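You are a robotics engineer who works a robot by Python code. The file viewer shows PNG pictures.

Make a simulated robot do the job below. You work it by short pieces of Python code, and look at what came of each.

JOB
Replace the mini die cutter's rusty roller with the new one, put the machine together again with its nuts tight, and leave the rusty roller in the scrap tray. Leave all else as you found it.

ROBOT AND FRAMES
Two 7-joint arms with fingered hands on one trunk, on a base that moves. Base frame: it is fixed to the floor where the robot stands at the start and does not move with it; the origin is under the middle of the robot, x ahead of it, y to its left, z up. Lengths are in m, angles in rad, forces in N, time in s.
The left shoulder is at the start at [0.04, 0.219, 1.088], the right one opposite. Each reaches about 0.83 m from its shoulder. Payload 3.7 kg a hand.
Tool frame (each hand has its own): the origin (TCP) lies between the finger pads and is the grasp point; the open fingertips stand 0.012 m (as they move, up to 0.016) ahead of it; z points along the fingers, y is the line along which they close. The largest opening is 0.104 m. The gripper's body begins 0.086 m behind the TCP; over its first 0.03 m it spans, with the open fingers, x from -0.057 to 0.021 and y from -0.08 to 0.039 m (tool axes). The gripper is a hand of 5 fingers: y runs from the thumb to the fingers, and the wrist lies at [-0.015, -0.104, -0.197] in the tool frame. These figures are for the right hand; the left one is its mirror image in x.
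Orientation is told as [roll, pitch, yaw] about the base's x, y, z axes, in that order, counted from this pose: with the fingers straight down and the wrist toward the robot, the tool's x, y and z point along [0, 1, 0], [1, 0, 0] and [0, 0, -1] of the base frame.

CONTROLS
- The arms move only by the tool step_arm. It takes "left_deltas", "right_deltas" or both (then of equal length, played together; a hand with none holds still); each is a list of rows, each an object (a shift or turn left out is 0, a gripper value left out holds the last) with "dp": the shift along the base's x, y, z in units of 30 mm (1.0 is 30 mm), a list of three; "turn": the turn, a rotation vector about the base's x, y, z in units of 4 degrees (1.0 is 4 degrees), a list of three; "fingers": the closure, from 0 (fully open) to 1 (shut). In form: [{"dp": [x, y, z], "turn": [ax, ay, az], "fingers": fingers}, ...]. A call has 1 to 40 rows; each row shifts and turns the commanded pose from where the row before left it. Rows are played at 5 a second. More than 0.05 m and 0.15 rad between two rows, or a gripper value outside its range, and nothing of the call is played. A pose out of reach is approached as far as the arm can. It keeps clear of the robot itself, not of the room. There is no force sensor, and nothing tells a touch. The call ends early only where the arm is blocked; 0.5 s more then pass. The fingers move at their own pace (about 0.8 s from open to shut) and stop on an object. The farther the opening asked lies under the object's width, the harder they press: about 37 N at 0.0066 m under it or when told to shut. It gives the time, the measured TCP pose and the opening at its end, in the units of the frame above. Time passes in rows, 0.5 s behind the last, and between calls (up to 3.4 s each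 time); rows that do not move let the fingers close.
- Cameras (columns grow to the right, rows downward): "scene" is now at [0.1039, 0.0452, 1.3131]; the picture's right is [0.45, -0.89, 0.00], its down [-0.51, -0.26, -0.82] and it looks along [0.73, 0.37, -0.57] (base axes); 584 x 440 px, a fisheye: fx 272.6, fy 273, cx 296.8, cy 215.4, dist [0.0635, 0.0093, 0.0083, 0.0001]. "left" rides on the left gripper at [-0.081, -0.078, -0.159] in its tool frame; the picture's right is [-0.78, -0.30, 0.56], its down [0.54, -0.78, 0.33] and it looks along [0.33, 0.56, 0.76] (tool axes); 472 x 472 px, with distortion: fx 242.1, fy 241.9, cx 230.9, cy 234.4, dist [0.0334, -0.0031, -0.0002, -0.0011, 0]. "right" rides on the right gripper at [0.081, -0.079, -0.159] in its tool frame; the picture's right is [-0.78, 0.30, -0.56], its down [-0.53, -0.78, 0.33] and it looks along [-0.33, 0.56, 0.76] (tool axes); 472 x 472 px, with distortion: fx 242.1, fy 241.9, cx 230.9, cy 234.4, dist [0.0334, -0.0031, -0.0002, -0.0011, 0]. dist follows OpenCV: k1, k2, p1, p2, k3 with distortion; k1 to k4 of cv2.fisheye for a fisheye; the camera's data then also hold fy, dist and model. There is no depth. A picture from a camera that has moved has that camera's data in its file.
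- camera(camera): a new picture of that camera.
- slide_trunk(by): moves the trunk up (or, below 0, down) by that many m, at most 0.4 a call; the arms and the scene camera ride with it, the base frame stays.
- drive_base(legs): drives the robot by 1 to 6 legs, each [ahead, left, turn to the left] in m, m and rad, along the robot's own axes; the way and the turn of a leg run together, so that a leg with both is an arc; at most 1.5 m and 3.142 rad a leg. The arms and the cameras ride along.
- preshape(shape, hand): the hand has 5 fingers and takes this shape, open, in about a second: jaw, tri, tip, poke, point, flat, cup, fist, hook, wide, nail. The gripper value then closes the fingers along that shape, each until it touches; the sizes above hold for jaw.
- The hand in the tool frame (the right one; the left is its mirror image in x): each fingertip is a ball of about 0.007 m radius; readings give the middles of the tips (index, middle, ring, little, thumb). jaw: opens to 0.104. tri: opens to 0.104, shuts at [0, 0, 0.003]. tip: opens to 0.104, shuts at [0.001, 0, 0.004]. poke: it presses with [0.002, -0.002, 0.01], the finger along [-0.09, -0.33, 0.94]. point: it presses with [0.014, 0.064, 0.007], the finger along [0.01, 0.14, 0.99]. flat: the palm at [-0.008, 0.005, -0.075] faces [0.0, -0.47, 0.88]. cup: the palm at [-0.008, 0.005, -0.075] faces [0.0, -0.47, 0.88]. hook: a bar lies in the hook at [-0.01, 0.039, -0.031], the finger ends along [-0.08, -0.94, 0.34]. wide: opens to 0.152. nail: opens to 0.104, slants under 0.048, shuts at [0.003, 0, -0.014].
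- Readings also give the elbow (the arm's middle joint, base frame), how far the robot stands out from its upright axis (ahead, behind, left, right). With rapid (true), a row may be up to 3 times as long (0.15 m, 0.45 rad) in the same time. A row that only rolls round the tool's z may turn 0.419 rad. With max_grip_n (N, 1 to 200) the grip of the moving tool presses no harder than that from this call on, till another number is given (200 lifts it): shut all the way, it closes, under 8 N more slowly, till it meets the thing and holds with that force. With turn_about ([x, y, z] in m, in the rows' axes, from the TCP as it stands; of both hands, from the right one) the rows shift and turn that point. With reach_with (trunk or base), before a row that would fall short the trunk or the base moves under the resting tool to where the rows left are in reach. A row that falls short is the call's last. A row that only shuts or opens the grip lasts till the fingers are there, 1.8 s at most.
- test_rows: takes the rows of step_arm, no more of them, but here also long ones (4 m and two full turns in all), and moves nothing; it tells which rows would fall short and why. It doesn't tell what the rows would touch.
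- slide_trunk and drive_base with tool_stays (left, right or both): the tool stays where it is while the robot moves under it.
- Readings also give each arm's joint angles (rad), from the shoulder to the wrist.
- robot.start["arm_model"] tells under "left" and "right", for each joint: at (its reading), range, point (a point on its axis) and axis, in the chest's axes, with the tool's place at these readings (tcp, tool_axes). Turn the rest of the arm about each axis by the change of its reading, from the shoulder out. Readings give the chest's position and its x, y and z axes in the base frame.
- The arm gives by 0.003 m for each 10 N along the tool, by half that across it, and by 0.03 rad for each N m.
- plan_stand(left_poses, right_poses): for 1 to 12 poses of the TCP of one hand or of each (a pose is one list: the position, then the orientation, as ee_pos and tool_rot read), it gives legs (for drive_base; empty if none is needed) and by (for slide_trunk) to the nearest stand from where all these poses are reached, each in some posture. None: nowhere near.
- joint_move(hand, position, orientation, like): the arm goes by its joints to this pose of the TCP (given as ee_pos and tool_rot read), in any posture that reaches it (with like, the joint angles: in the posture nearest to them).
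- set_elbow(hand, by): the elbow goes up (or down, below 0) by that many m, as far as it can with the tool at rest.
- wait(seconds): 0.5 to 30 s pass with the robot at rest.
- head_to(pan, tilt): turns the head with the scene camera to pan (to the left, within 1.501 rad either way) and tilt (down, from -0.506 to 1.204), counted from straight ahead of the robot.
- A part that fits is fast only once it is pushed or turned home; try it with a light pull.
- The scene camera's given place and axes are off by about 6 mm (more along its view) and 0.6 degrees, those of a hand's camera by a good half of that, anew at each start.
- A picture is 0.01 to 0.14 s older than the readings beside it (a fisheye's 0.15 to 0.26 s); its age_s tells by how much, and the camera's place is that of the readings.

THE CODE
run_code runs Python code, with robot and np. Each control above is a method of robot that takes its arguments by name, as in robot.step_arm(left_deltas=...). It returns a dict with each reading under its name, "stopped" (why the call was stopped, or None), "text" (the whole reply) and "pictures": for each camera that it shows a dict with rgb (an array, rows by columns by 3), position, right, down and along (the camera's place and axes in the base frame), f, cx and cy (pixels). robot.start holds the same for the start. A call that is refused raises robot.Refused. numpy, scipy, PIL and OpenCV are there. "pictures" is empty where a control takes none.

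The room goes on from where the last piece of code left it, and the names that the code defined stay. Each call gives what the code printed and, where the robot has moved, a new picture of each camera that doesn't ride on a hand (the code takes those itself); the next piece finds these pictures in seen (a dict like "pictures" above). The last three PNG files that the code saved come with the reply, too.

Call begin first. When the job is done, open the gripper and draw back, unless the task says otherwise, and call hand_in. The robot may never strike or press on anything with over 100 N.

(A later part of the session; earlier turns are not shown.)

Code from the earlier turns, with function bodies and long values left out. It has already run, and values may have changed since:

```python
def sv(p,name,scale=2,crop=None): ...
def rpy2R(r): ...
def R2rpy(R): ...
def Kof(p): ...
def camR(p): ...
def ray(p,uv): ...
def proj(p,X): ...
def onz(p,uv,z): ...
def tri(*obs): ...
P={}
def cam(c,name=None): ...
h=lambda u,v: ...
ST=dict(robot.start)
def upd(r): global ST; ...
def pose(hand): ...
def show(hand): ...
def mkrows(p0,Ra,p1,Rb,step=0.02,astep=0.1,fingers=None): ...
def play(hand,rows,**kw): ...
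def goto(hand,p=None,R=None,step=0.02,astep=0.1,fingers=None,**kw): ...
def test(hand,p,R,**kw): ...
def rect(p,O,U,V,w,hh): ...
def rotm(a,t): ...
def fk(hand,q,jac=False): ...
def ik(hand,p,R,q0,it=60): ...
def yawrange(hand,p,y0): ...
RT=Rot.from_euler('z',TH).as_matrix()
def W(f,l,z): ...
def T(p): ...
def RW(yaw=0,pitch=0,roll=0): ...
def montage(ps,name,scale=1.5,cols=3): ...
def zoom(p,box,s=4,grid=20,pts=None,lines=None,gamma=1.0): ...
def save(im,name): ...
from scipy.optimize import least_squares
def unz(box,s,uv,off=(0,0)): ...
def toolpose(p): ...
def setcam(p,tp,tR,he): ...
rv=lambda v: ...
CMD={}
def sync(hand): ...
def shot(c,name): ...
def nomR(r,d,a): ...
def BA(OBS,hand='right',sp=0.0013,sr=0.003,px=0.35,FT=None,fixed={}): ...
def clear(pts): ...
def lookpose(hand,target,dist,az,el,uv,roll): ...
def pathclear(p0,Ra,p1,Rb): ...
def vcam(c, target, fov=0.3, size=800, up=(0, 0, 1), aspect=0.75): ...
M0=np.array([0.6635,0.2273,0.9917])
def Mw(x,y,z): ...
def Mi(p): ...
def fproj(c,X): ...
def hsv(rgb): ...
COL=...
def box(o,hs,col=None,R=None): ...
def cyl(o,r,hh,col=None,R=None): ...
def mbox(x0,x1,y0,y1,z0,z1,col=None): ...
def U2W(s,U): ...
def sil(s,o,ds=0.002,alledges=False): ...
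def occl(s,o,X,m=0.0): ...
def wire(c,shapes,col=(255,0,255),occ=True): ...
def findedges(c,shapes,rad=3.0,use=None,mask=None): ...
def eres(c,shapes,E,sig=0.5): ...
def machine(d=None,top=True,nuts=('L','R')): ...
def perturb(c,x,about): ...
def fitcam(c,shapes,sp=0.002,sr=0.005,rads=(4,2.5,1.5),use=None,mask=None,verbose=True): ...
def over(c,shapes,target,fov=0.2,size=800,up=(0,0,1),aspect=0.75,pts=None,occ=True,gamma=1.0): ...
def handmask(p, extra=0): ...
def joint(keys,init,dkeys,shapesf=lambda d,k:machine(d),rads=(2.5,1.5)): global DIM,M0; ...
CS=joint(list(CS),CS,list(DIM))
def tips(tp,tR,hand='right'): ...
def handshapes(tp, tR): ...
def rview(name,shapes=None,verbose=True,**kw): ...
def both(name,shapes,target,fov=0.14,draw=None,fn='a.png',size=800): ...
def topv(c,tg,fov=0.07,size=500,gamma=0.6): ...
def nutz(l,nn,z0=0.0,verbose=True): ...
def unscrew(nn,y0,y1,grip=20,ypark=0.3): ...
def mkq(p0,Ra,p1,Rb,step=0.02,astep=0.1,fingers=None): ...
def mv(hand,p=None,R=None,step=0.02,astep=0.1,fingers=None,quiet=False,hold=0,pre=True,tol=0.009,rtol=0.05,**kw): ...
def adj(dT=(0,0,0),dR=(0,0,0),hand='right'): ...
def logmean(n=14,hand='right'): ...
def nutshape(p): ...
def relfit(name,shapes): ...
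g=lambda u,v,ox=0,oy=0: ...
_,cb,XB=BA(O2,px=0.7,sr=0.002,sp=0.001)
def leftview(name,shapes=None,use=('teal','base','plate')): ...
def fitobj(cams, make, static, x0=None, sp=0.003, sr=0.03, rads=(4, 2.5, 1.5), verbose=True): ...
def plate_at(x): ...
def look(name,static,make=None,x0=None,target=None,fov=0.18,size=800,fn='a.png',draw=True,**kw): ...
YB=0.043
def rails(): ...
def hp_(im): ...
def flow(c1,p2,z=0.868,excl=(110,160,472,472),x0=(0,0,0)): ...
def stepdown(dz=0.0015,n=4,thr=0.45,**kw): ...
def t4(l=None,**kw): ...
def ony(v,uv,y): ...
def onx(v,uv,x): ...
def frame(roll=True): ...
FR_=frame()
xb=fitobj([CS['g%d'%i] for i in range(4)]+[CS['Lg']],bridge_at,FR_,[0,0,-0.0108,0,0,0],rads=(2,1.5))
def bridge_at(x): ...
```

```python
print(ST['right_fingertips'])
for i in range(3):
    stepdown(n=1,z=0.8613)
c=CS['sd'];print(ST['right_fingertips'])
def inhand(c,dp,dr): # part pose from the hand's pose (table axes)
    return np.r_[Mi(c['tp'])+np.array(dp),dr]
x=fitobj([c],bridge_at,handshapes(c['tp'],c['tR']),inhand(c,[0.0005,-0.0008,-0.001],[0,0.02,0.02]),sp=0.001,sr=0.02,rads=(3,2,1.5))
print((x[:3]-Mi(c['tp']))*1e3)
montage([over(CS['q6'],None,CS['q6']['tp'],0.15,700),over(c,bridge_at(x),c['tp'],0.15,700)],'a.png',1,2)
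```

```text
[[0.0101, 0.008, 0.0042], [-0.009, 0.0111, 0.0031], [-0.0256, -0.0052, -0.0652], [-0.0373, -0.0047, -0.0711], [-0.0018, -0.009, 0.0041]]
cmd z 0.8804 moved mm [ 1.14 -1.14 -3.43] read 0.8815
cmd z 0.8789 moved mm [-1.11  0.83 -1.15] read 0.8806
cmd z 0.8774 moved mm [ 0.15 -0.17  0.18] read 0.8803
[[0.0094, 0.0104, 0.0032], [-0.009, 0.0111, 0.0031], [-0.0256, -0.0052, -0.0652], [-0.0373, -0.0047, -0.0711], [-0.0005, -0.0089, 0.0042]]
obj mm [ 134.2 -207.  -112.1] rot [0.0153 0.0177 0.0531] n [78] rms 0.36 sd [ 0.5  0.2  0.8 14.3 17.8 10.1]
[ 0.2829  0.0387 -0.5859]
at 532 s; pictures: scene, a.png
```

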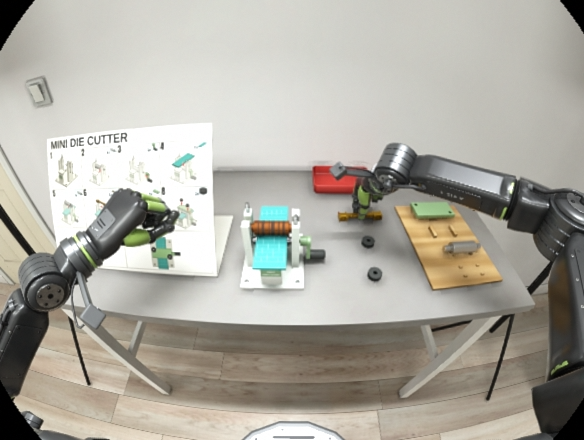

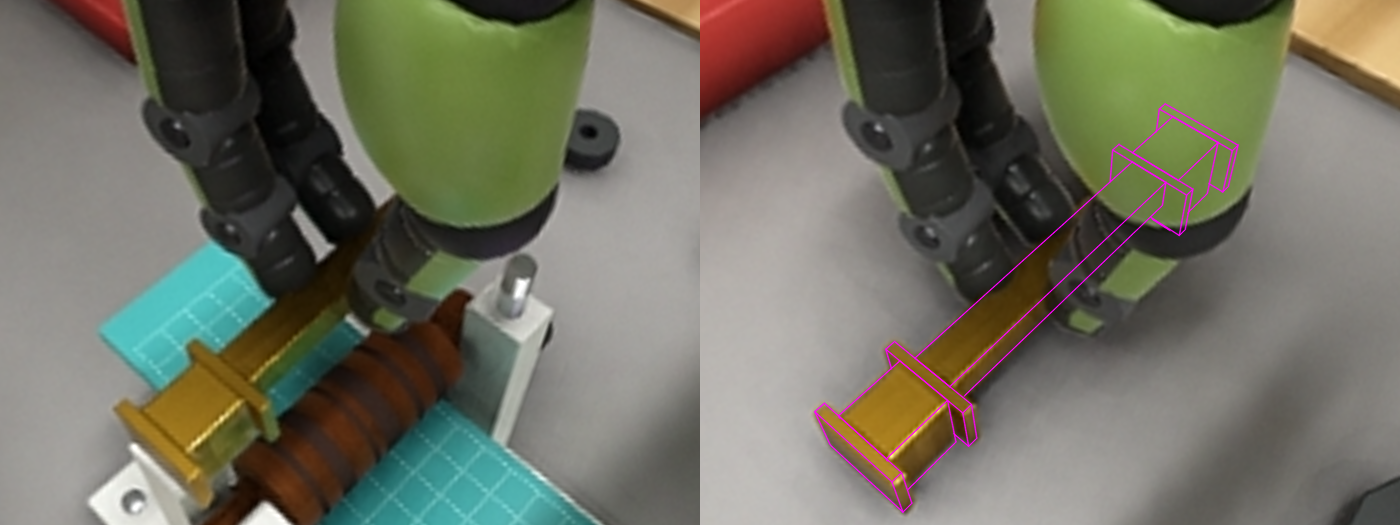

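```python
mv('right',W(0.80,0.02,0.8798),step=0.003)
mv('right',fingers=0.68,hold=2)
c=rview('q8');BRPOS=(CMD['right'][0].copy(),CMD['right'][1].copy())
mv('right',W(0.80,0.02,0.93),step=0.012)
c2=rview('q9')
xbt=fitobj([c],bridge_at,handshapes(c['tp'],c['tR']),x,sp=0.001,sr=0.02,rads=(3,2,1.5))
montage([over(c,bridge_at(xbt),W(0.8,0.02,0.875),0.16,600),over(c2,None,W(0.8,0.02,0.875),0.16,600)],'b.png',1,2)
mv('right',W(0.76,0.05,1.04),RW(0),step=0.025)
mv('right',Mw(0,-0.06,0.04),RW(0),step=0.025);rview('k0',FR_)
mv('right',Mw(0.05,-0.09,0.03),RW(0.85),astep=0.12);rview('k1',FR_)
mv('right',Mw(0.06,0,0.04),RW(0),astep=0.12);rview('k2',FR_)
mv('right',Mw(0.0,-0.05,0.04),RW(-0.75),astep=0.12);rview('k3',FR_)
l=leftview('Lk',FR_)
montage([over(CS['k%d'%i],None,Mw(0,0,-0.025),0.14,900,gamma=0.7) for i in range(4)],'a.png',1,2)
```

```text
right M [ 133.9 -209.  -111. ] err mm [-1.3 -2.2  1. ] rot err [ 0.003 -0.006 -0.002] w 0.0021
right M [ 133.6 -209.2 -111.3] err mm [-1.7 -2.5  0.7] rot err [ 0.003 -0.006 -0.002] w 0.0343
right M [ 134.6 -207.3  -60.9] err mm [-0.7 -0.5  1. ] rot err [ 0.001 -0.006 -0.002] w 0.0343
obj mm [ 134.2 -208.7 -111.1] rot [0.0276 0.0185 0.0668] n [110] rms 0.26 sd [ 0.4  0.2  0.8 12.4 17.8  6.8]
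right M [  92.9 -177.3   48.1] err mm [-2.5 -0.8 -0.1] rot err [ 0.001 -0.006 -0.002] w 0.0343
right M [ -1.6 -61.   41.3] err mm [-1.6 -1.2  1.2] rot err [ 0.001 -0.006 -0.002] w 0.0343
fit dT mm [ 1.2  0.6 -0.6] dR [-0.0009 -0.0007 -0.001 ] n [('teal', 142), ('base', 88)] rms 0.19 sd [0.28 0.18 0.35]
  tcp M mm [ -0.3 -60.5  40.7] rpy [ 0.0001 -0.0067 -0.003 ] vis-cmd [-0.4 -0.6  0.6]
right M [ 48.7 -89.9  32.3] err mm [-1.4  0.   2.4] rot err [ 0.005  0.001 -0.   ] w 0.0343
fit dT mm [ 2.4 -1.4 -1.3] dR [-0.0004 -0.0008 -0.0008] n [('teal', 120), ('base', 102)] rms 0.29 sd [0.26 0.26 0.32]
  tcp M mm [ 51.1 -91.3  31. ] rpy [ 0.0031 -0.0042  0.8492] vis-cmd [ 1.  -1.4  1.1]
right M [59.5 -0.9 40.3] err mm [-0.3 -0.8  0.2] rot err [-0.     0.    -0.001] w 0.0343
fit dT mm [1.6 1.2 0.5] dR [-0.0001 -0.0005 -0.0003] n [('teal', 115), ('base', 123)] rms 0.22 sd [0.25 0.22 0.35]
  tcp M mm [61.1  0.2 40.8] rpy [-0.0001 -0.0005 -0.0013] vis-cmd [1.2 0.3 0.7]
right M [ -1.4 -50.6  41. ] err mm [-1.3 -0.5  0.9] rot err [ 0.    -0.001 -0.004] w 0.0343
fit dT mm [ 0.3 -0.5 -0.4] dR [-0.0008 -0.0002 -0.0003] n [('teal', 190), ('base', 159)] rms 0.17 sd [0.2  0.17 0.25]
  tcp M mm [ -1.1 -51.1  40.6] rpy [ 0.0006 -0.0017 -0.7543] vis-cmd [-1.  -1.1  0.5]
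at 545 s; pictures: scene, b.png, a.png
```

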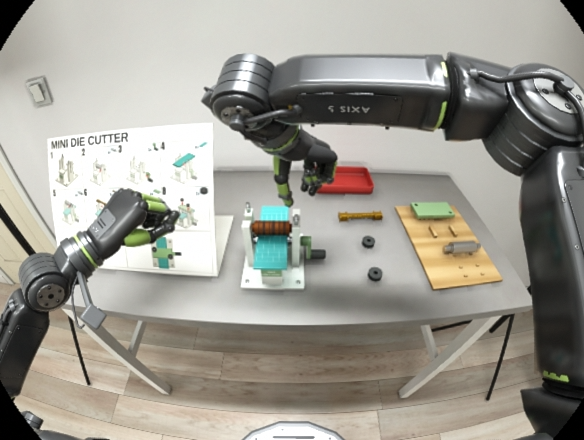

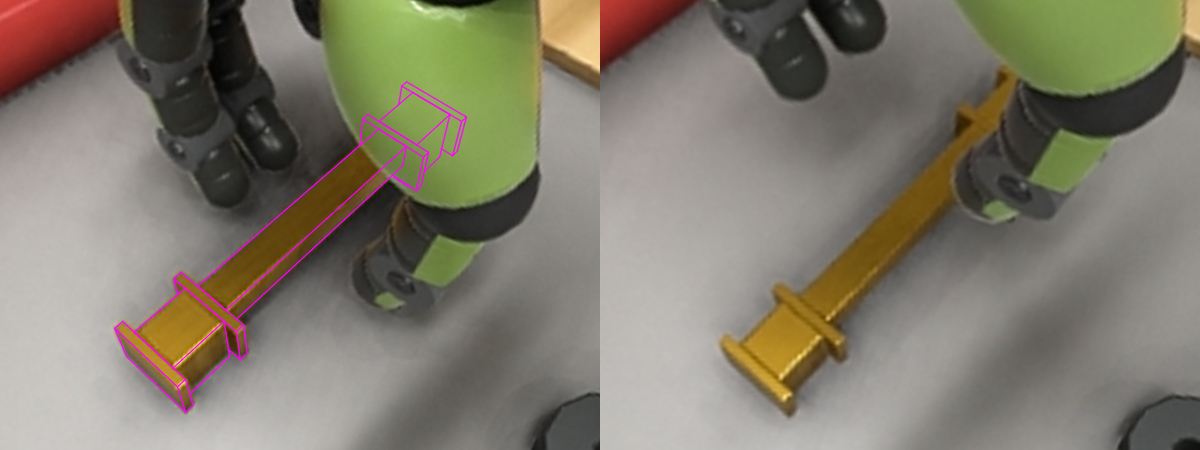

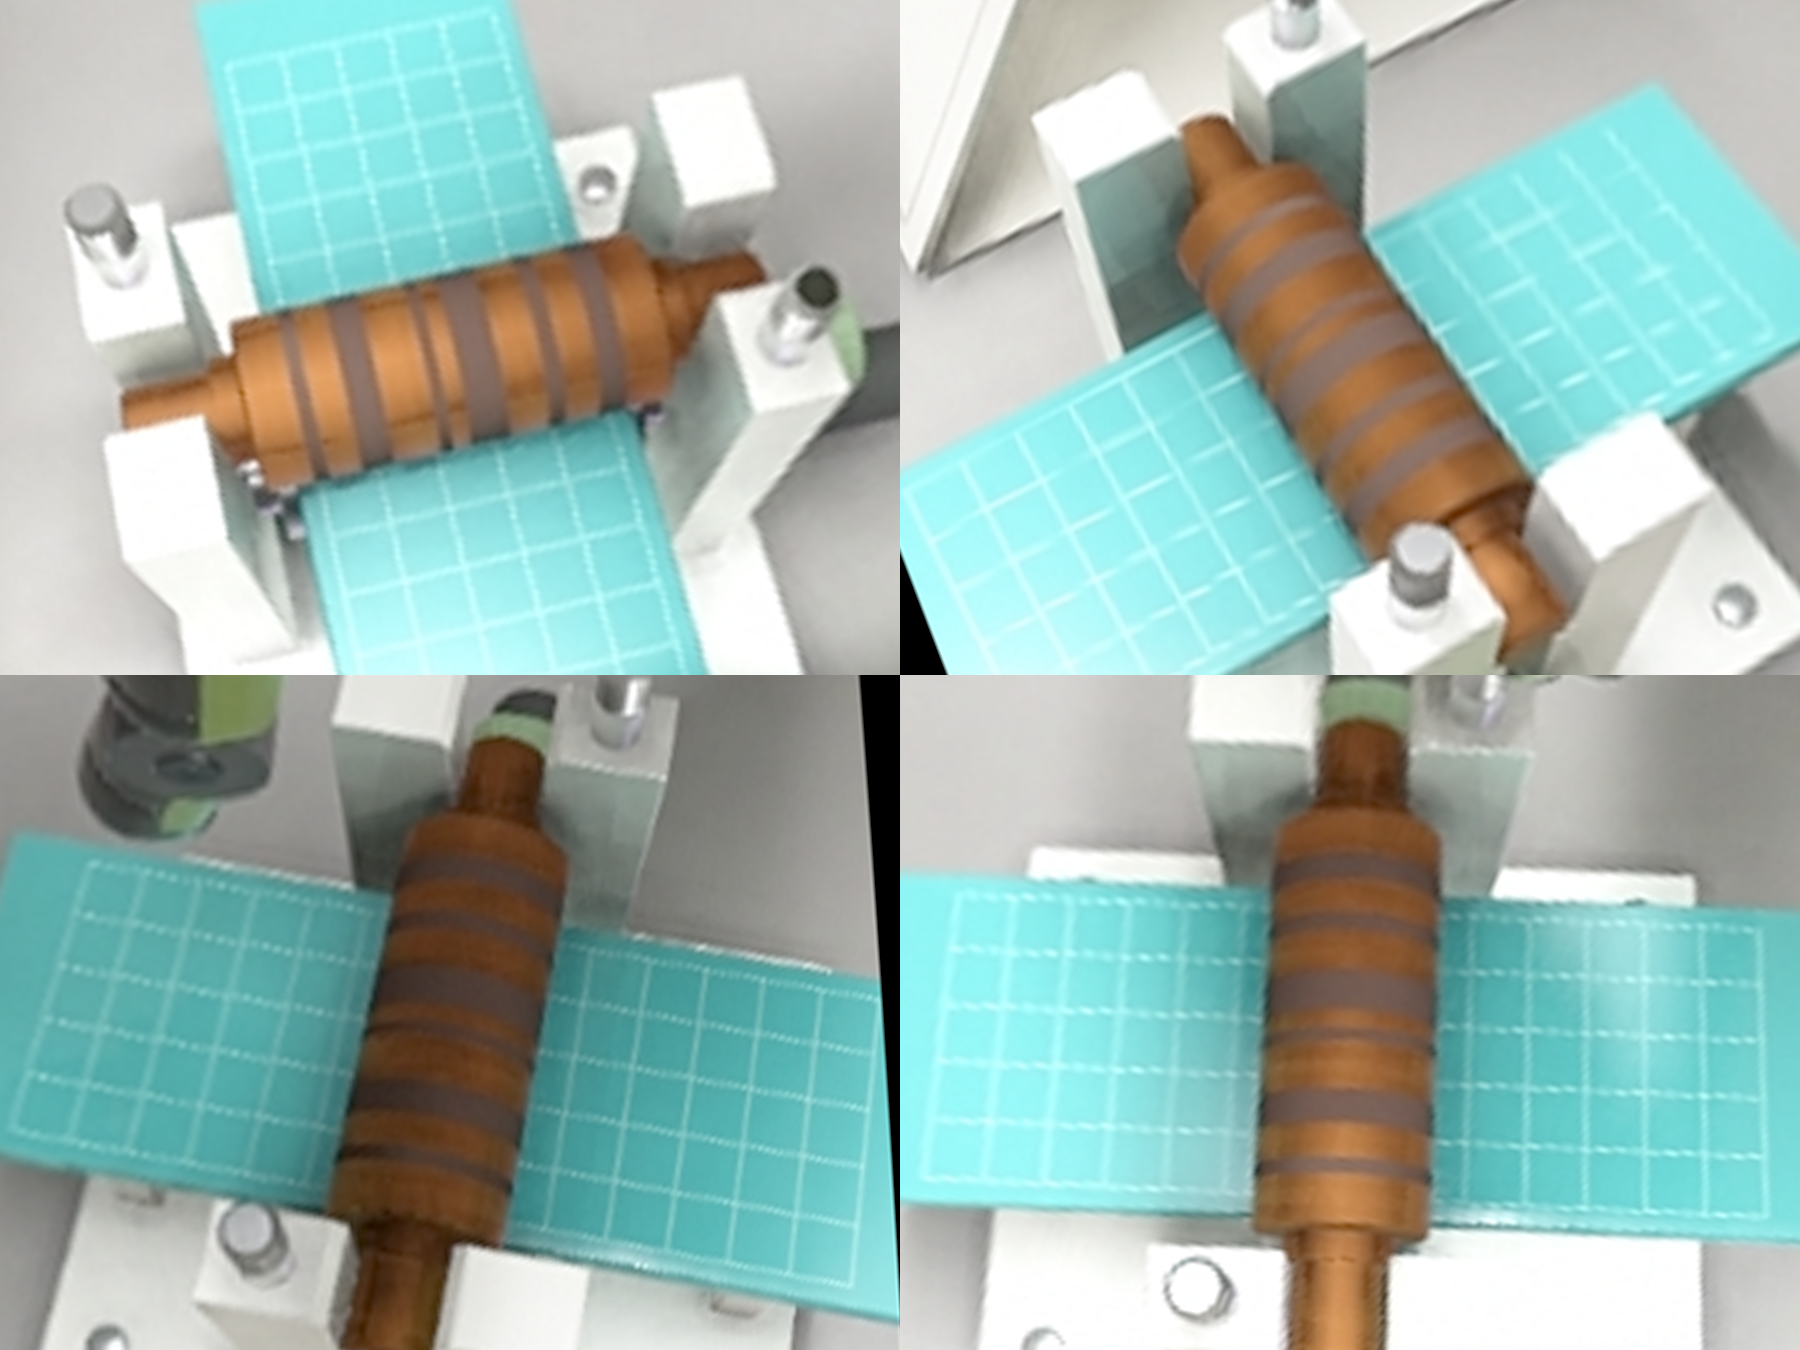

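```python
COL['rust']=lambda h:((h[:,0]<17)|(h[:,0]>170))&(h[:,1]>70)
RD=dict(r=0.0143,h=0.0335,rc=0.009,hc=0.0375,ra=0.007,ha=0.053)
def roller_at(x,col='rust',d=None):
    d=d or RD;R=RT@rv(x[3:]);o=Mw(*x[:3]);Rc=R@rv([-np.pi/2,0,0]);S={'body':cyl(o,d['r'],d['h'],col,Rc)}
    for s in(1,-1):
        S['col%d'%s]=cyl(o+R@np.array([0,s*(d['h']+d['hc'])/2,0]),d['rc'],(d['hc']-d['h'])/2,None,Rc)
        S['ax%d'%s]=cyl(o+R@np.array([0,s*(d['ha']+d['hc'])/2,0]),d['ra'],(d['ha']-d['hc'])/2,col,Rc)
    return S
FE=frame(False)
cams=[CS['k%d'%i] for i in range(4)]+[CS['Lk']]
y=np.array([0,0,-0.0363,RD['r'],RD['h'],RD['ra'],RD['ha']])
mk=lambda y:roller_at(np.r_[y[:3],0,0,0],'rust',dict(RD,r=y[3],h=y[4],ra=y[5],ha=y[6]))
for rad in(2.5,1.5):
    Es=[findedges(c,{**FE,**mk(y)},rad,list(mk(y))) for c in cams];y0=y.copy()
    y=least_squares(lambda y:np.concatenate([(y-y0)/0.002]+[eres(c,mk(y),E) for c,E in zip(cams,Es)]),y,x_scale=1e-3).x
print(y*1e3);RD.update(r=y[3],h=y[4],ra=y[5],ha=y[6]);xr=np.r_[y[:3],0,0,0]
montage([over(c,{**FE,**mk(y)},Mw(0,0,-0.025),0.14,800,gamma=0.7) for c in cams[:2]],'b.png',1,2)
adj((0,-0.0005,0.0004),(0,-0.001,-0.002))
mv('right',Mw(0,0.004,0.02),RW(0),fingers=0.53)
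mv('right',Mw(0,0.004,-0.018),step=0.006)
c,l,x=look('r0',{**FE,**{k:dict(v,col=None) for k,v in mk(y).items()}},fov=0.16,target=Mw(0,-0.01,-0.005))
```

```text
[ -0.0135   0.0677 -36.1325  14.1103  32.9144   6.7519  52.4498]
right M [-0.8  3.4 20.6] err mm [-0.7 -0.5  0.5] rot err [ 0.002 -0.003  0.005] w 0.0477
right M [ -0.6   4.4 -18.6] err mm [-0.5  0.5 -0.6] rot err [ 0.002 -0.     0.003] w 0.0477
fit dT mm [ 1.   0.5 -0.5] dR [ 0.0002  0.0005 -0.0002] n [('teal', 113), ('base', 115)] rms 0.2 sd [0.11 0.16 0.29]
  tcp M mm [  0.5   4.9 -19.1] rpy [0.0022 0.0005 0.0028] vis-cmd [ 0.6  1.  -1.1]
at 549 s; pictures: scene, b.png, a.png
```

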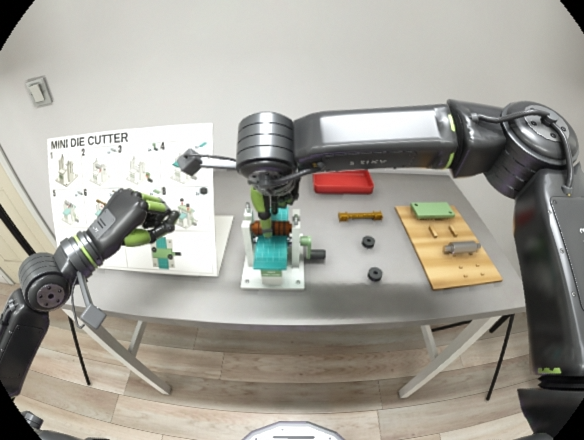

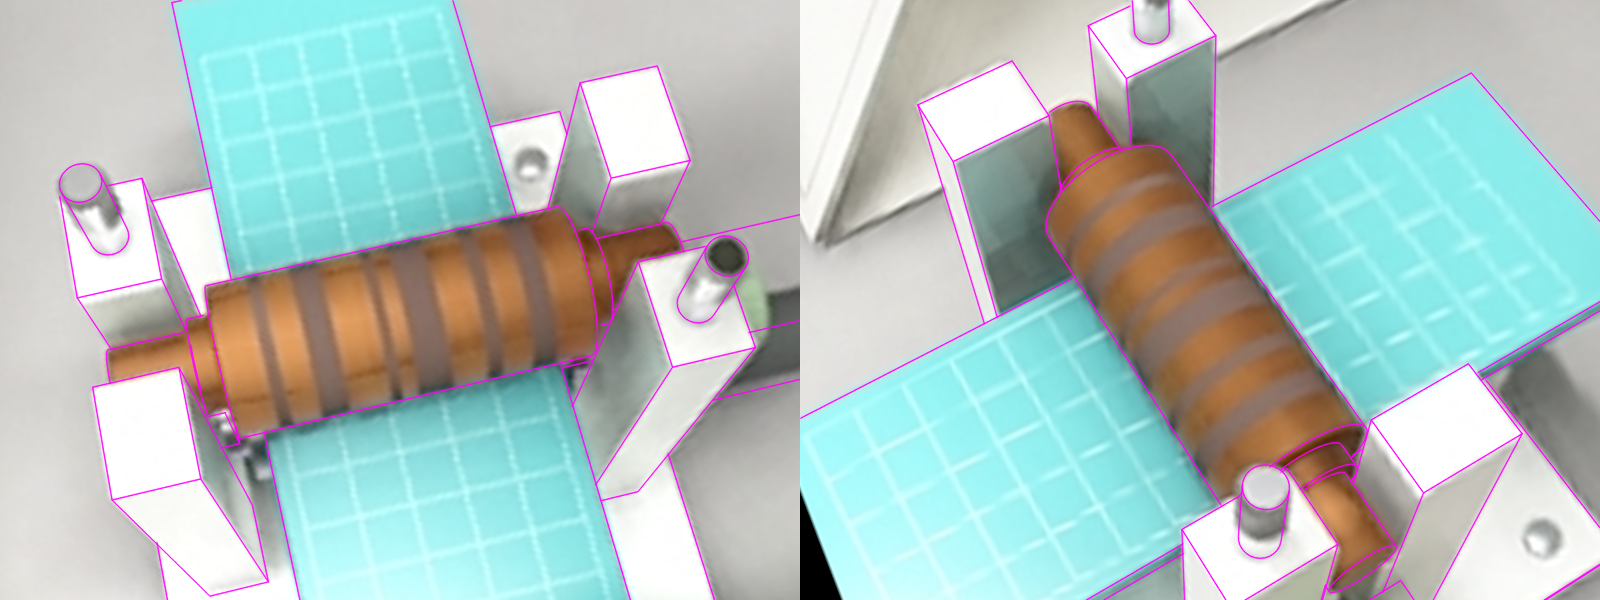

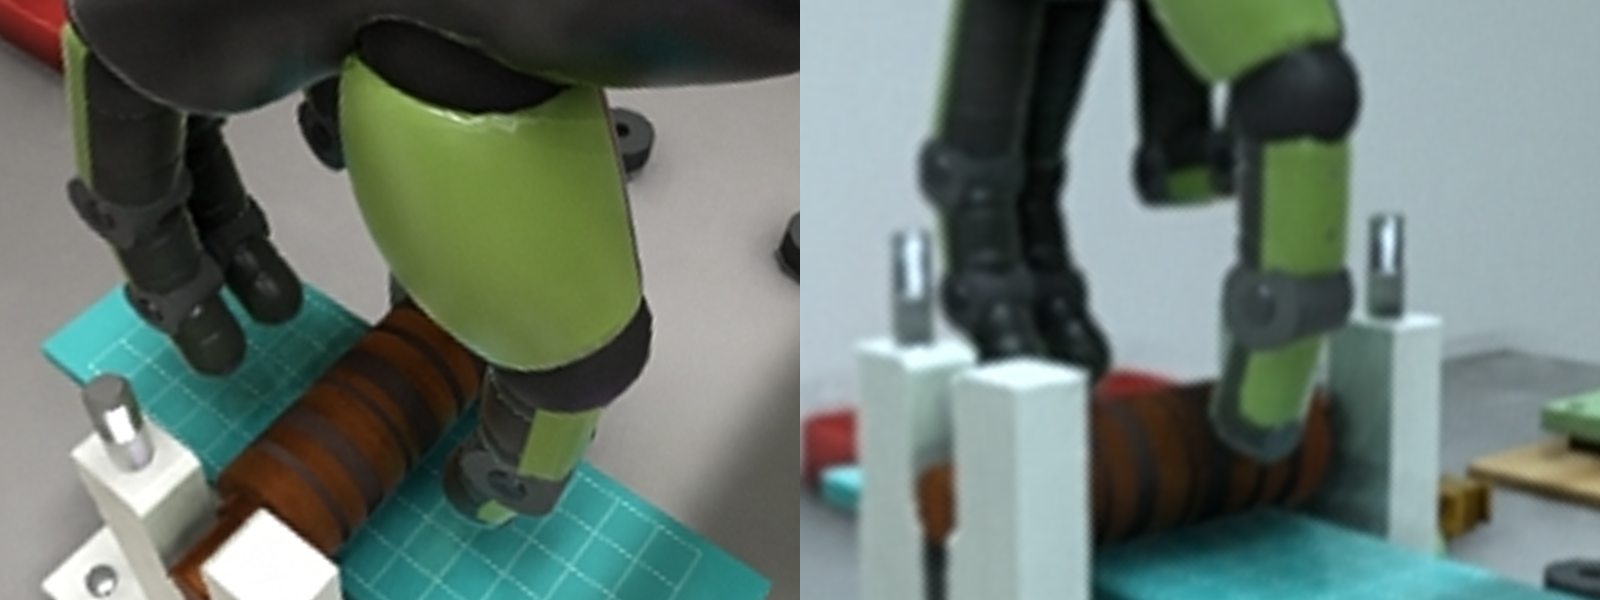

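```python
adj((0.0003,0.0007,-0.0007))
mv('right',Mw(0,0.003,-0.034),step=0.004)
c,l,x=look('r1',FE,roller_at,xr,fn=None,rads=(2,1.5))
mv('right',fingers=1.0,hold=3,max_grip_n=22);print(ST['right_fingertips'])
c,l,x=look('r2',FE,roller_at,xr,fov=0.16,target=Mw(0,0,-0.02),rads=(2,1.5),fn='b.png',draw=False,size=700)
mv('right',Mw(0,0.003,-0.027),step=0.002)
c,l,x=look('r3',FE,roller_at,xr+[0,0,0.006,0,0,0],fov=0.16,target=Mw(0,0,-0.02),rads=(3,2,1.5),size=700)
```

```text
right M [ -2.9   3.2 -34.6] err mm [-2.9  0.1 -0.6] rot err [ 0.002 -0.     0.003] w 0.0477
fit dT mm [ 2.2  0.2 -0.3] dR [0.0001 0.0007 0.0002] n [('teal', 105), ('base', 112)] rms 0.18 sd [0.1  0.14 0.26]
  tcp M mm [ -0.8   3.4 -34.9] rpy [0.0021 0.0007 0.0032] vis-cmd [-0.7  0.3 -0.9]
obj mm [  0.2   0.1 -36. ] rot [ 0.0009 -0.      0.001 ] n [28, 27] rms 0.32 sd [ 0.4  0.3  0.5 12.7 30.  12.7]
  part - tcp mm [ 1.  -3.3 -1.1]
right M [ -2.    3.2 -33.2] err mm [-2.   0.1  0.8] rot err [ 0.004 -0.002 -0.001] w 0.0221
[[0.0089, 0.0187, 0.0037], [-0.0089, 0.0206, 0.0033], [-0.0252, -0.0062, -0.0622], [-0.0366, -0.007, -0.0675], [-0.0002, -0.0178, 0.0029]]
fit dT mm [ 1.8 -0.2 -1.6] dR [-0.0002  0.0017  0.0014] n [('teal', 110), ('base', 113)] rms 0.21 sd [0.1  0.14 0.26]
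  tcp M mm [ -0.3   2.9 -34.8] rpy [ 0.0038 -0.0003  0.0004] vis-cmd [-0.2 -0.2 -0.8]
obj mm [ -0.2  -0.  -35.8] rot [-0.0027  0.     -0.0084] n [25, 24] rms 0.33 sd [ 0.6  0.3  0.6 15.2 30.  16.8]
  part - tcp mm [ 0.1 -3.  -1.1]
right M [ -1.9   1.8 -26.9] err mm [-1.8 -1.3  0.2] rot err [ 0.003 -0.001  0.001] w 0.0219
fit dT mm [ 1.8  1.2 -1.8] dR [-0.      0.0014  0.0005] n [('teal', 114), ('base', 118)] rms 0.2 sd [0.11 0.14 0.26]
  tcp M mm [ -0.1   3.  -28.7] rpy [0.003  0.0004 0.0015] vis-cmd [-0.  -0.1 -1.6]
obj mm [ -0.1   0.3 -30.1] rot [ 0.0003 -0.     -0.0044] n [30, 25] rms 0.32 sd [ 0.4  0.3  0.5 13.9 30.  12.3]
  part - tcp mm [-0.  -2.7 -1.4]
at 554 s; pictures: scene, b.png, a.png
```

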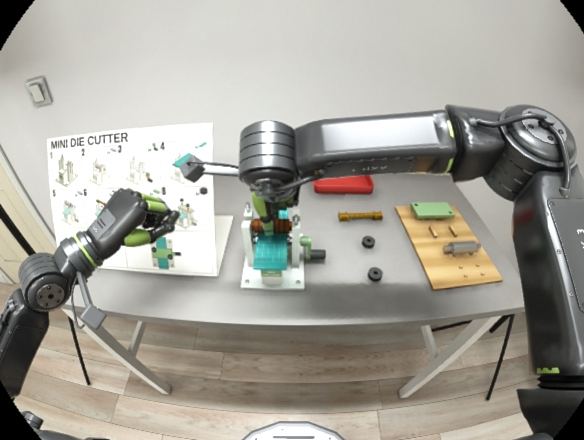

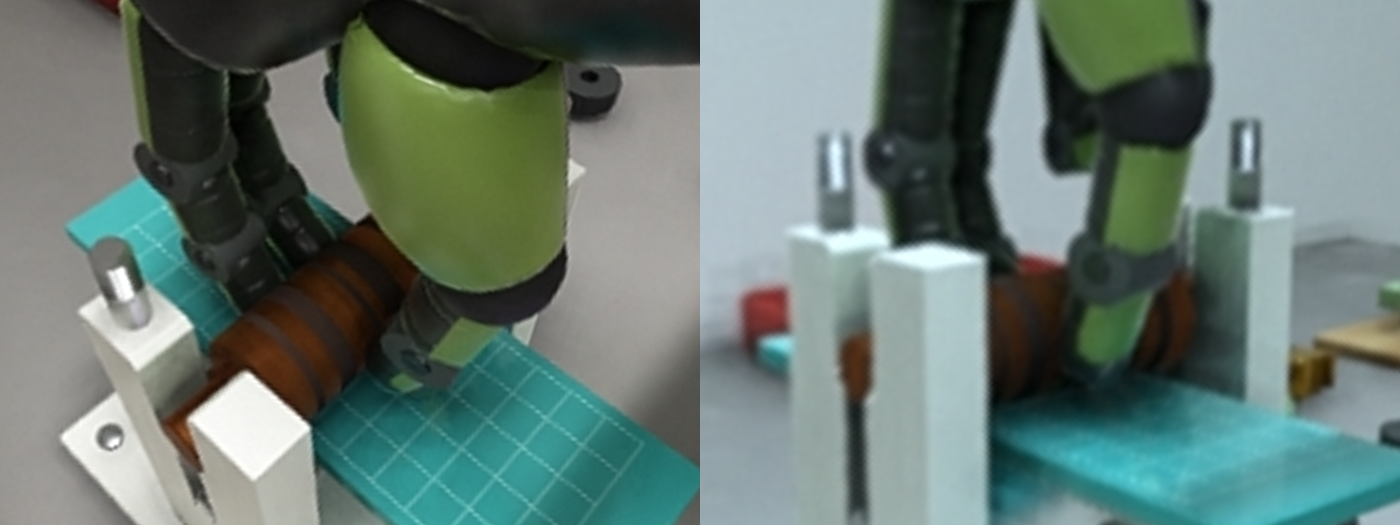

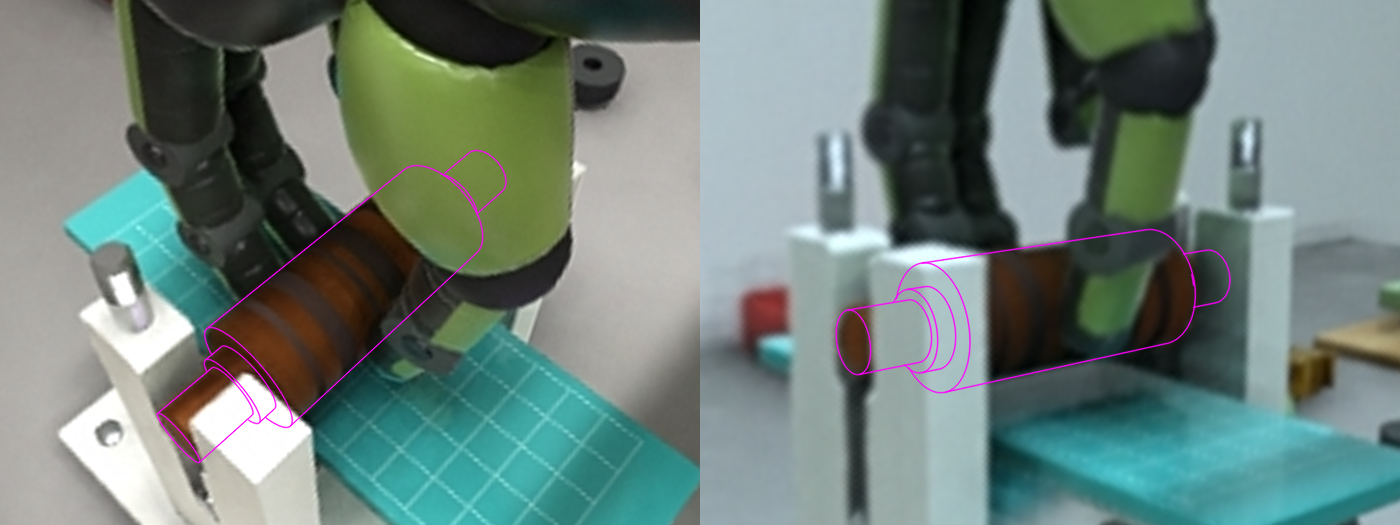

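```python
mv('right',Mw(0,0.003,0.005),step=0.002)
c,l,x=look('r4',FE,roller_at,xr+[0,0,0.038,0,0,0],fn=None,rads=(3,2,1.5))
mv('right',Mw(0,0.003,0.05),step=0.005)
c,l,x=look('r5',FE,roller_at,xr+[0,0,0.083,0,0,0],fov=0.17,target=Mw(0,0,0.01),rads=(3,2,1.5),size=700)
for pit in(0,-0.2,-0.35,-0.5):
    for yaw in (0,):
        p1=W(0.95,0.047,0.96);p2=W(0.95,0.047,0.88);R1=RW(yaw,pit)
        t=robot.test_rows(right_deltas=mkrows(*CMD['right'],p1,R1,0.03,0.1)+mkrows(p1,R1,p2,R1,0.02,0.1));print(pit,t['text'][:330])
print('back edge',T(onz(CS['e2'],g(353,981,0,755),0.8613)),T(onz(CS['e2'],g(0,852,0,755),0.8613)))
```

```text
right M [-1.8  4.2  5.9] err mm [-1.7  1.1  0.9] rot err [ 0.003 -0.001  0.001] w 0.0217
fit dT mm [ 1.5 -0.4 -1.1] dR [-0.      0.0011  0.0009] n [('teal', 125), ('base', 111)] rms 0.22 sd [0.15 0.18 0.32]
  tcp M mm [-0.3  3.8  4.8] rpy [0.003  0.0001 0.0019] vis-cmd [-0.2  0.7 -0.2]
obj mm [0.4 0.9 2.8] rot [ 0.0374 -0.      0.0199] n [59, 84] rms 0.27 sd [ 0.2  0.2  0.2  4.7 30.   6.3]
  part - tcp mm [ 0.7 -2.9 -2. ]
right M [-2.1  3.8 51.5] err mm [-2.   0.7  1.5] rot err [ 0.003 -0.003  0.001] w 0.0217
fit dT mm [ 1.5 -0.6 -0.6] dR [-0.      0.0007  0.0008] n [('teal', 136), ('base', 112)] rms 0.24 sd [0.22 0.23 0.41]
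  tcp M mm [-0.6  3.2 50.9] rpy [ 0.003  -0.0023  0.0018] vis-cmd [-0.5  0.1  0.9]
obj mm [ 0.3  0.2 48.9] rot [ 0.0358 -0.      0.0233] n [59, 126] rms 0.24 sd [ 0.2  0.2  0.1  4.1 30.   5.4]
  part - tcp mm [ 0.9 -3.  -2.1]
0 right hand would fall short: row 12 (row 12: the arm is stretched; short by 0.021 m and 0.0 rad; no clear posture reaches the last pose from here; it does with the base 0.1 m ahead and 0.0 to the left; it does with the tool turned by [0.436, -0.297, 0.0] rad about the base axes; with reach_with the robot looks for a place from w
-0.2 every row is in reach
right fingertips at the last pose, as now bent (base frame): [[0.939, 0.242, 0.881], [0.942, 0.225, 0.882], [0.91, 0.202, 0.945], [0.91, 0.189, 0.95], [0.905, 0.227, 0.876]]
-0.35 every row is in reach
right fingertips at the last pose, as now bent (base frame): [[0.939, 0.242, 0.884], [0.942, 0.225, 0.885], [0.901, 0.2, 0.942], [0.9, 0.188, 0.946], [0.906, 0.227, 0.873]]
-0.5 every row is in reach
right fingertips at the last pose, as now bent (base frame): [[0.938, 0.242, 0.887], [0.941, 0.225, 0.888], [0.892, 0.198, 0.937], [0.891, 0.186, 0.941], [0.907, 0.228, 0.871]]
back edge [ 1.0383 -0.3535  0.8613] [ 1.0334 -0.1011  0.8613]
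at 559 s; pictures: scene, a.png
```

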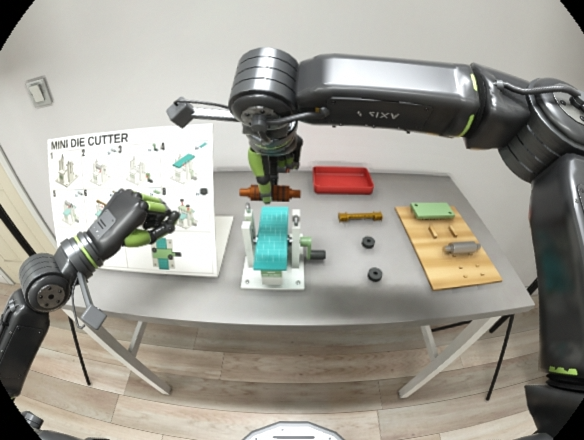

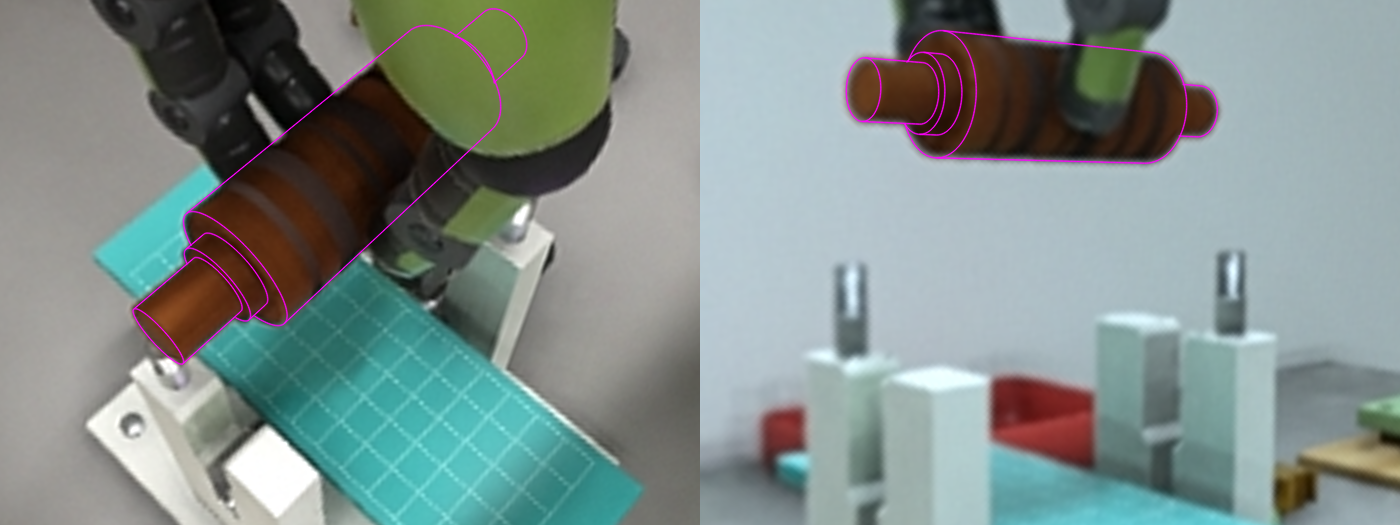

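```python
mv('right',W(0.80,0.10,1.03),RW(0,-0.2),step=0.02)
mv('right',W(0.955,0.047,0.95),RW(0,-0.2),step=0.015);print(ST['right_joint angles'],ST['chest position'])
c=rview('t0')
COL['red']=lambda h:((h[:,0]<8)|(h[:,0]>170))&(h[:,1]>130)
def tray(y): return {'tray':box(W(y[0],y[1],(0.8613+y[5])/2),[y[3],y[4],(y[5]-0.8613)/2],'red',RT@rv([0,0,y[2]]))}
y=np.array([0.955,0.044,0,0.053,0.085,0.897]);cams=[cb['e0'],cb['e1'],cb['e3'],cb['h4'],CS['q9'],CS['k3'],CS['t0']]
for rad in(5,3,2):
    Es=[findedges(q,tray(y),rad,mask=handmask(q)) for q in cams];y0=y.copy()
    y=least_squares(lambda y:np.concatenate([(y-y0)/0.02]+[eres(q,tray(y),E,1.0) for q,E in zip(cams,Es)]),y,x_scale=1e-3).x
print(y);YT=y
montage([over(q,tray(y),W(0.955,0.044,0.89),0.26,700) for q in(c,cb['e0'])],'a.png',1,2)
```

```text
right M [ 134.6 -127.5   40.6] err mm [-0.8 -0.8  2.3] rot err [-0.001 -0.001  0.002] w 0.0215
right M [ 291.3 -181.6  -40.7] err mm [ 0.9 -1.9  1.1] rot err [-0.001 -0.001  0.002] w 0.0213
[1.679, 0.19, -1.728, 0.648, -1.85, 0.829, -2.52] [0.1478, 0.2148, 1.089]
[0.9605 0.0458 0.0005 0.0507 0.0828 0.8958]
at 566 s; pictures: scene, a.png
```

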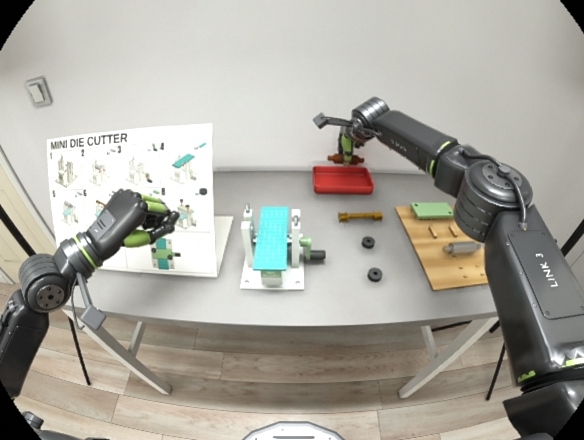

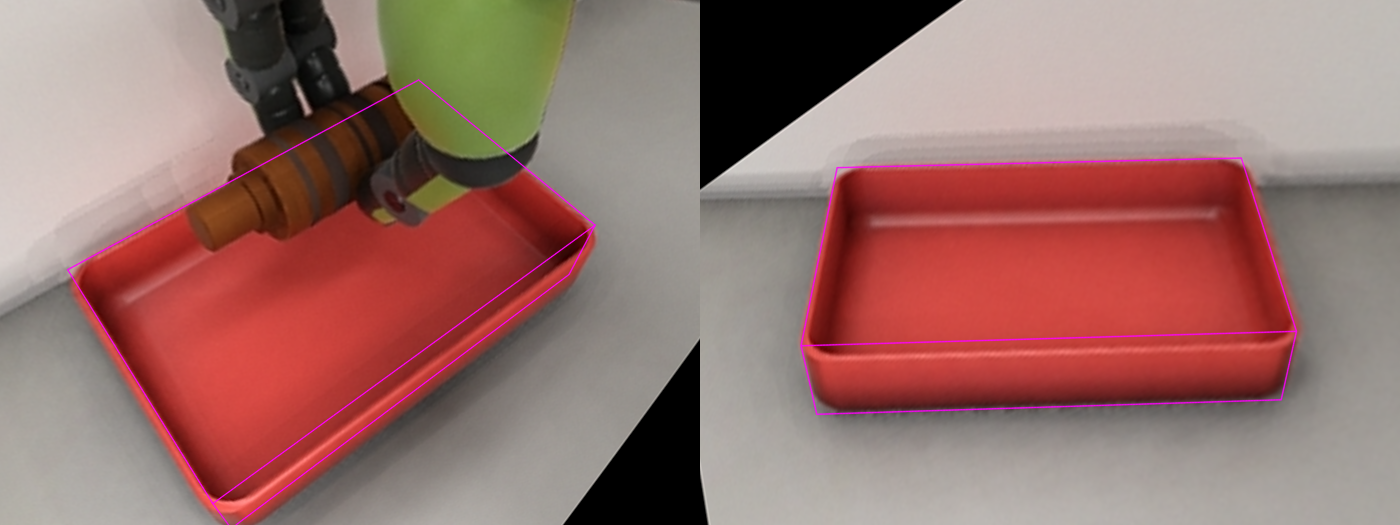

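```python
mv('right',W(0.960,0.049,0.905),RW(0,-0.2),step=0.012)
mv('right',W(0.960,0.049,0.887),step=0.005)
for i in range(7):
    stepdown(n=1,z=0.88,excl=(150,215,472,472))
    if ST['right_ee_pos'][2]-CMD['right'][0][2]>0.003:break
c=CS['sd'];save(over(c,None,W(0.955,0.055,0.885),0.2,800),'a.png')
```

```text
right M [ 295.8 -179.4  -85.6] err mm [ 0.4 -1.8  1.2] rot err [-0.003 -0.001  0.001] w 0.0212
right M [ 294.1 -178.9 -103.5] err mm [-1.3 -1.3  1.3] rot err [-0.001 -0.001  0.002] w 0.0212
cmd z 0.8855 moved mm [ 0.33 -0.09 -0.31] read 0.8873
cmd z 0.884 moved mm [-0.51  0.27 -1.26] read 0.8862
cmd z 0.8825 moved mm [ 0.62  1.12 -2.1 ] read 0.884
cmd z 0.881 moved mm [-1.09  0.2  -1.24] read 0.883
cmd z 0.8795 moved mm [ 0.17 -0.25 -0.31] read 0.8828
at 572 s; pictures: scene, a.png
```

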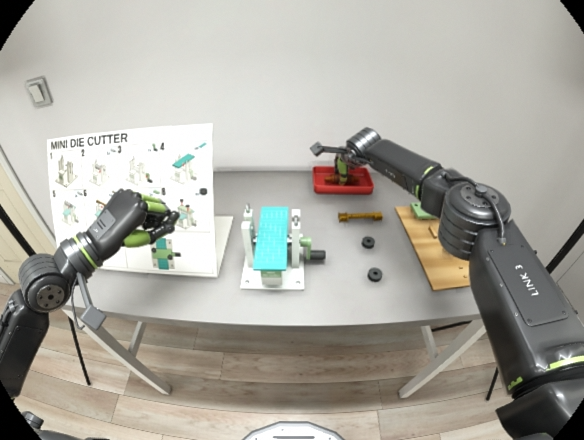

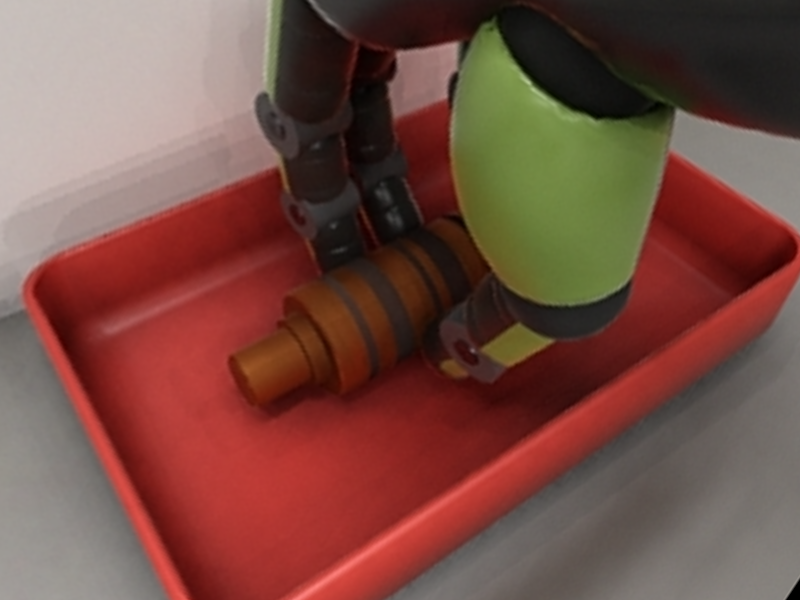

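```python
mv('right',W(0.960,0.049,0.8812),step=0.003)
mv('right',fingers=0.72,hold=2)
mv('right',fingers=0.6,hold=2)
c1=rview('t1')
mv('right',W(0.953,0.049,0.95),step=0.01)
c2=rview('t2')
montage([over(q,None,W(0.955,0.05,0.885),0.22,700) for q in(c1,c2)],'a.png',1,2)
```

```text
right M [ 293.5 -177.8 -109. ] err mm [-1.9 -0.3  1.5] rot err [-0.003 -0.     0.   ] w 0.0217
right M [ 295.3 -178.9 -109.7] err mm [-0.1 -1.3  0.8] rot err [-0.001 -0.002  0.001] w 0.0289
right M [ 295.2 -179.1 -109.7] err mm [-0.2 -1.5  0.8] rot err [-0.001 -0.002  0.001] w 0.0423
right M [ 287.1 -178.5  -40.3] err mm [-1.3 -0.8  1.5] rot err [-0.002 -0.002 -0.   ] w 0.0423
at 576 s; pictures: scene, a.png
```

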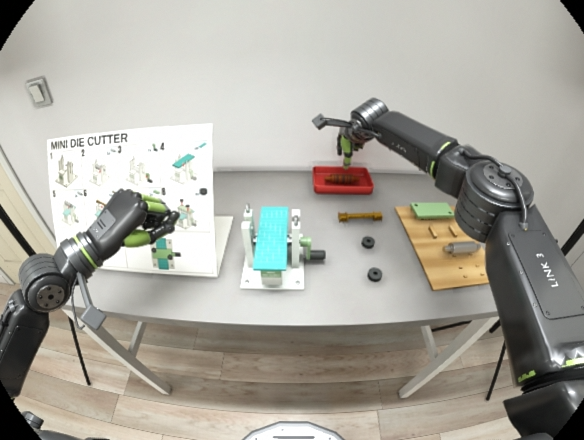

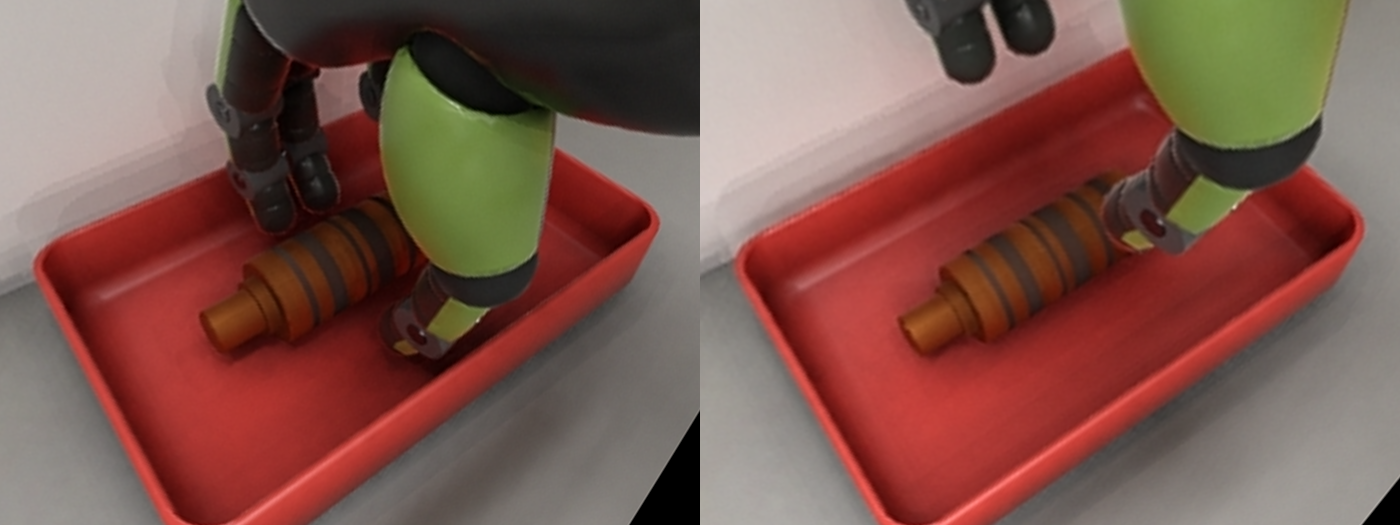

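```python
COL['steel']=lambda h:h[:,1]<125
newr=lambda x:roller_at(x,'steel')
cams=[cb[k] for k in('b0','b1','b2','b3','e1','e3')]
x0=np.r_[np.array([0.672,-0.21,0.885])-M0,0,0,YB]
xn=fitobj(cams,newr,{},x0,sp=0.01,sr=0.03,rads=(6,4,2.5,1.5));print(xn[:3]+M0)
mv('right',W(0.80,0.0,0.99),RW(0,0),step=0.025)
pn=Mw(*xn[:3]);Rn=RW(xn[5])
mv('right',pn+[0,0,0.07],Rn,step=0.025,fingers=0.53)
c=rview('w0');print(ST['right_joint angles'])
montage([over(q,newr(xn),pn,0.15,600) for q in cams[:5]+[c]],'a.png',1,3)
```

```text
obj mm [  12.6 -436.6 -108.1] rot [-0.004   0.0011  0.0518] n [125, 122, 113, 141, 64, 109] rms 0.47 sd [ 0.1  0.1  0.3  8.  29.9  2.5]
[ 0.6772 -0.2099  0.8836]
right M [ 134.  -229.3   -0.8] err mm [-1.3 -2.6  1.1] rot err [ 0.001 -0.006  0.   ] w 0.0423
right M [  12.  -437.6  -36.5] err mm [-0.4 -1.   1.7] rot err [ 0.    -0.004  0.001] w 0.0484
[1.904, 1.361, -1.747, 1.833, -1.742, 1.107, -2.677]
at 581 s; pictures: scene, a.png
```

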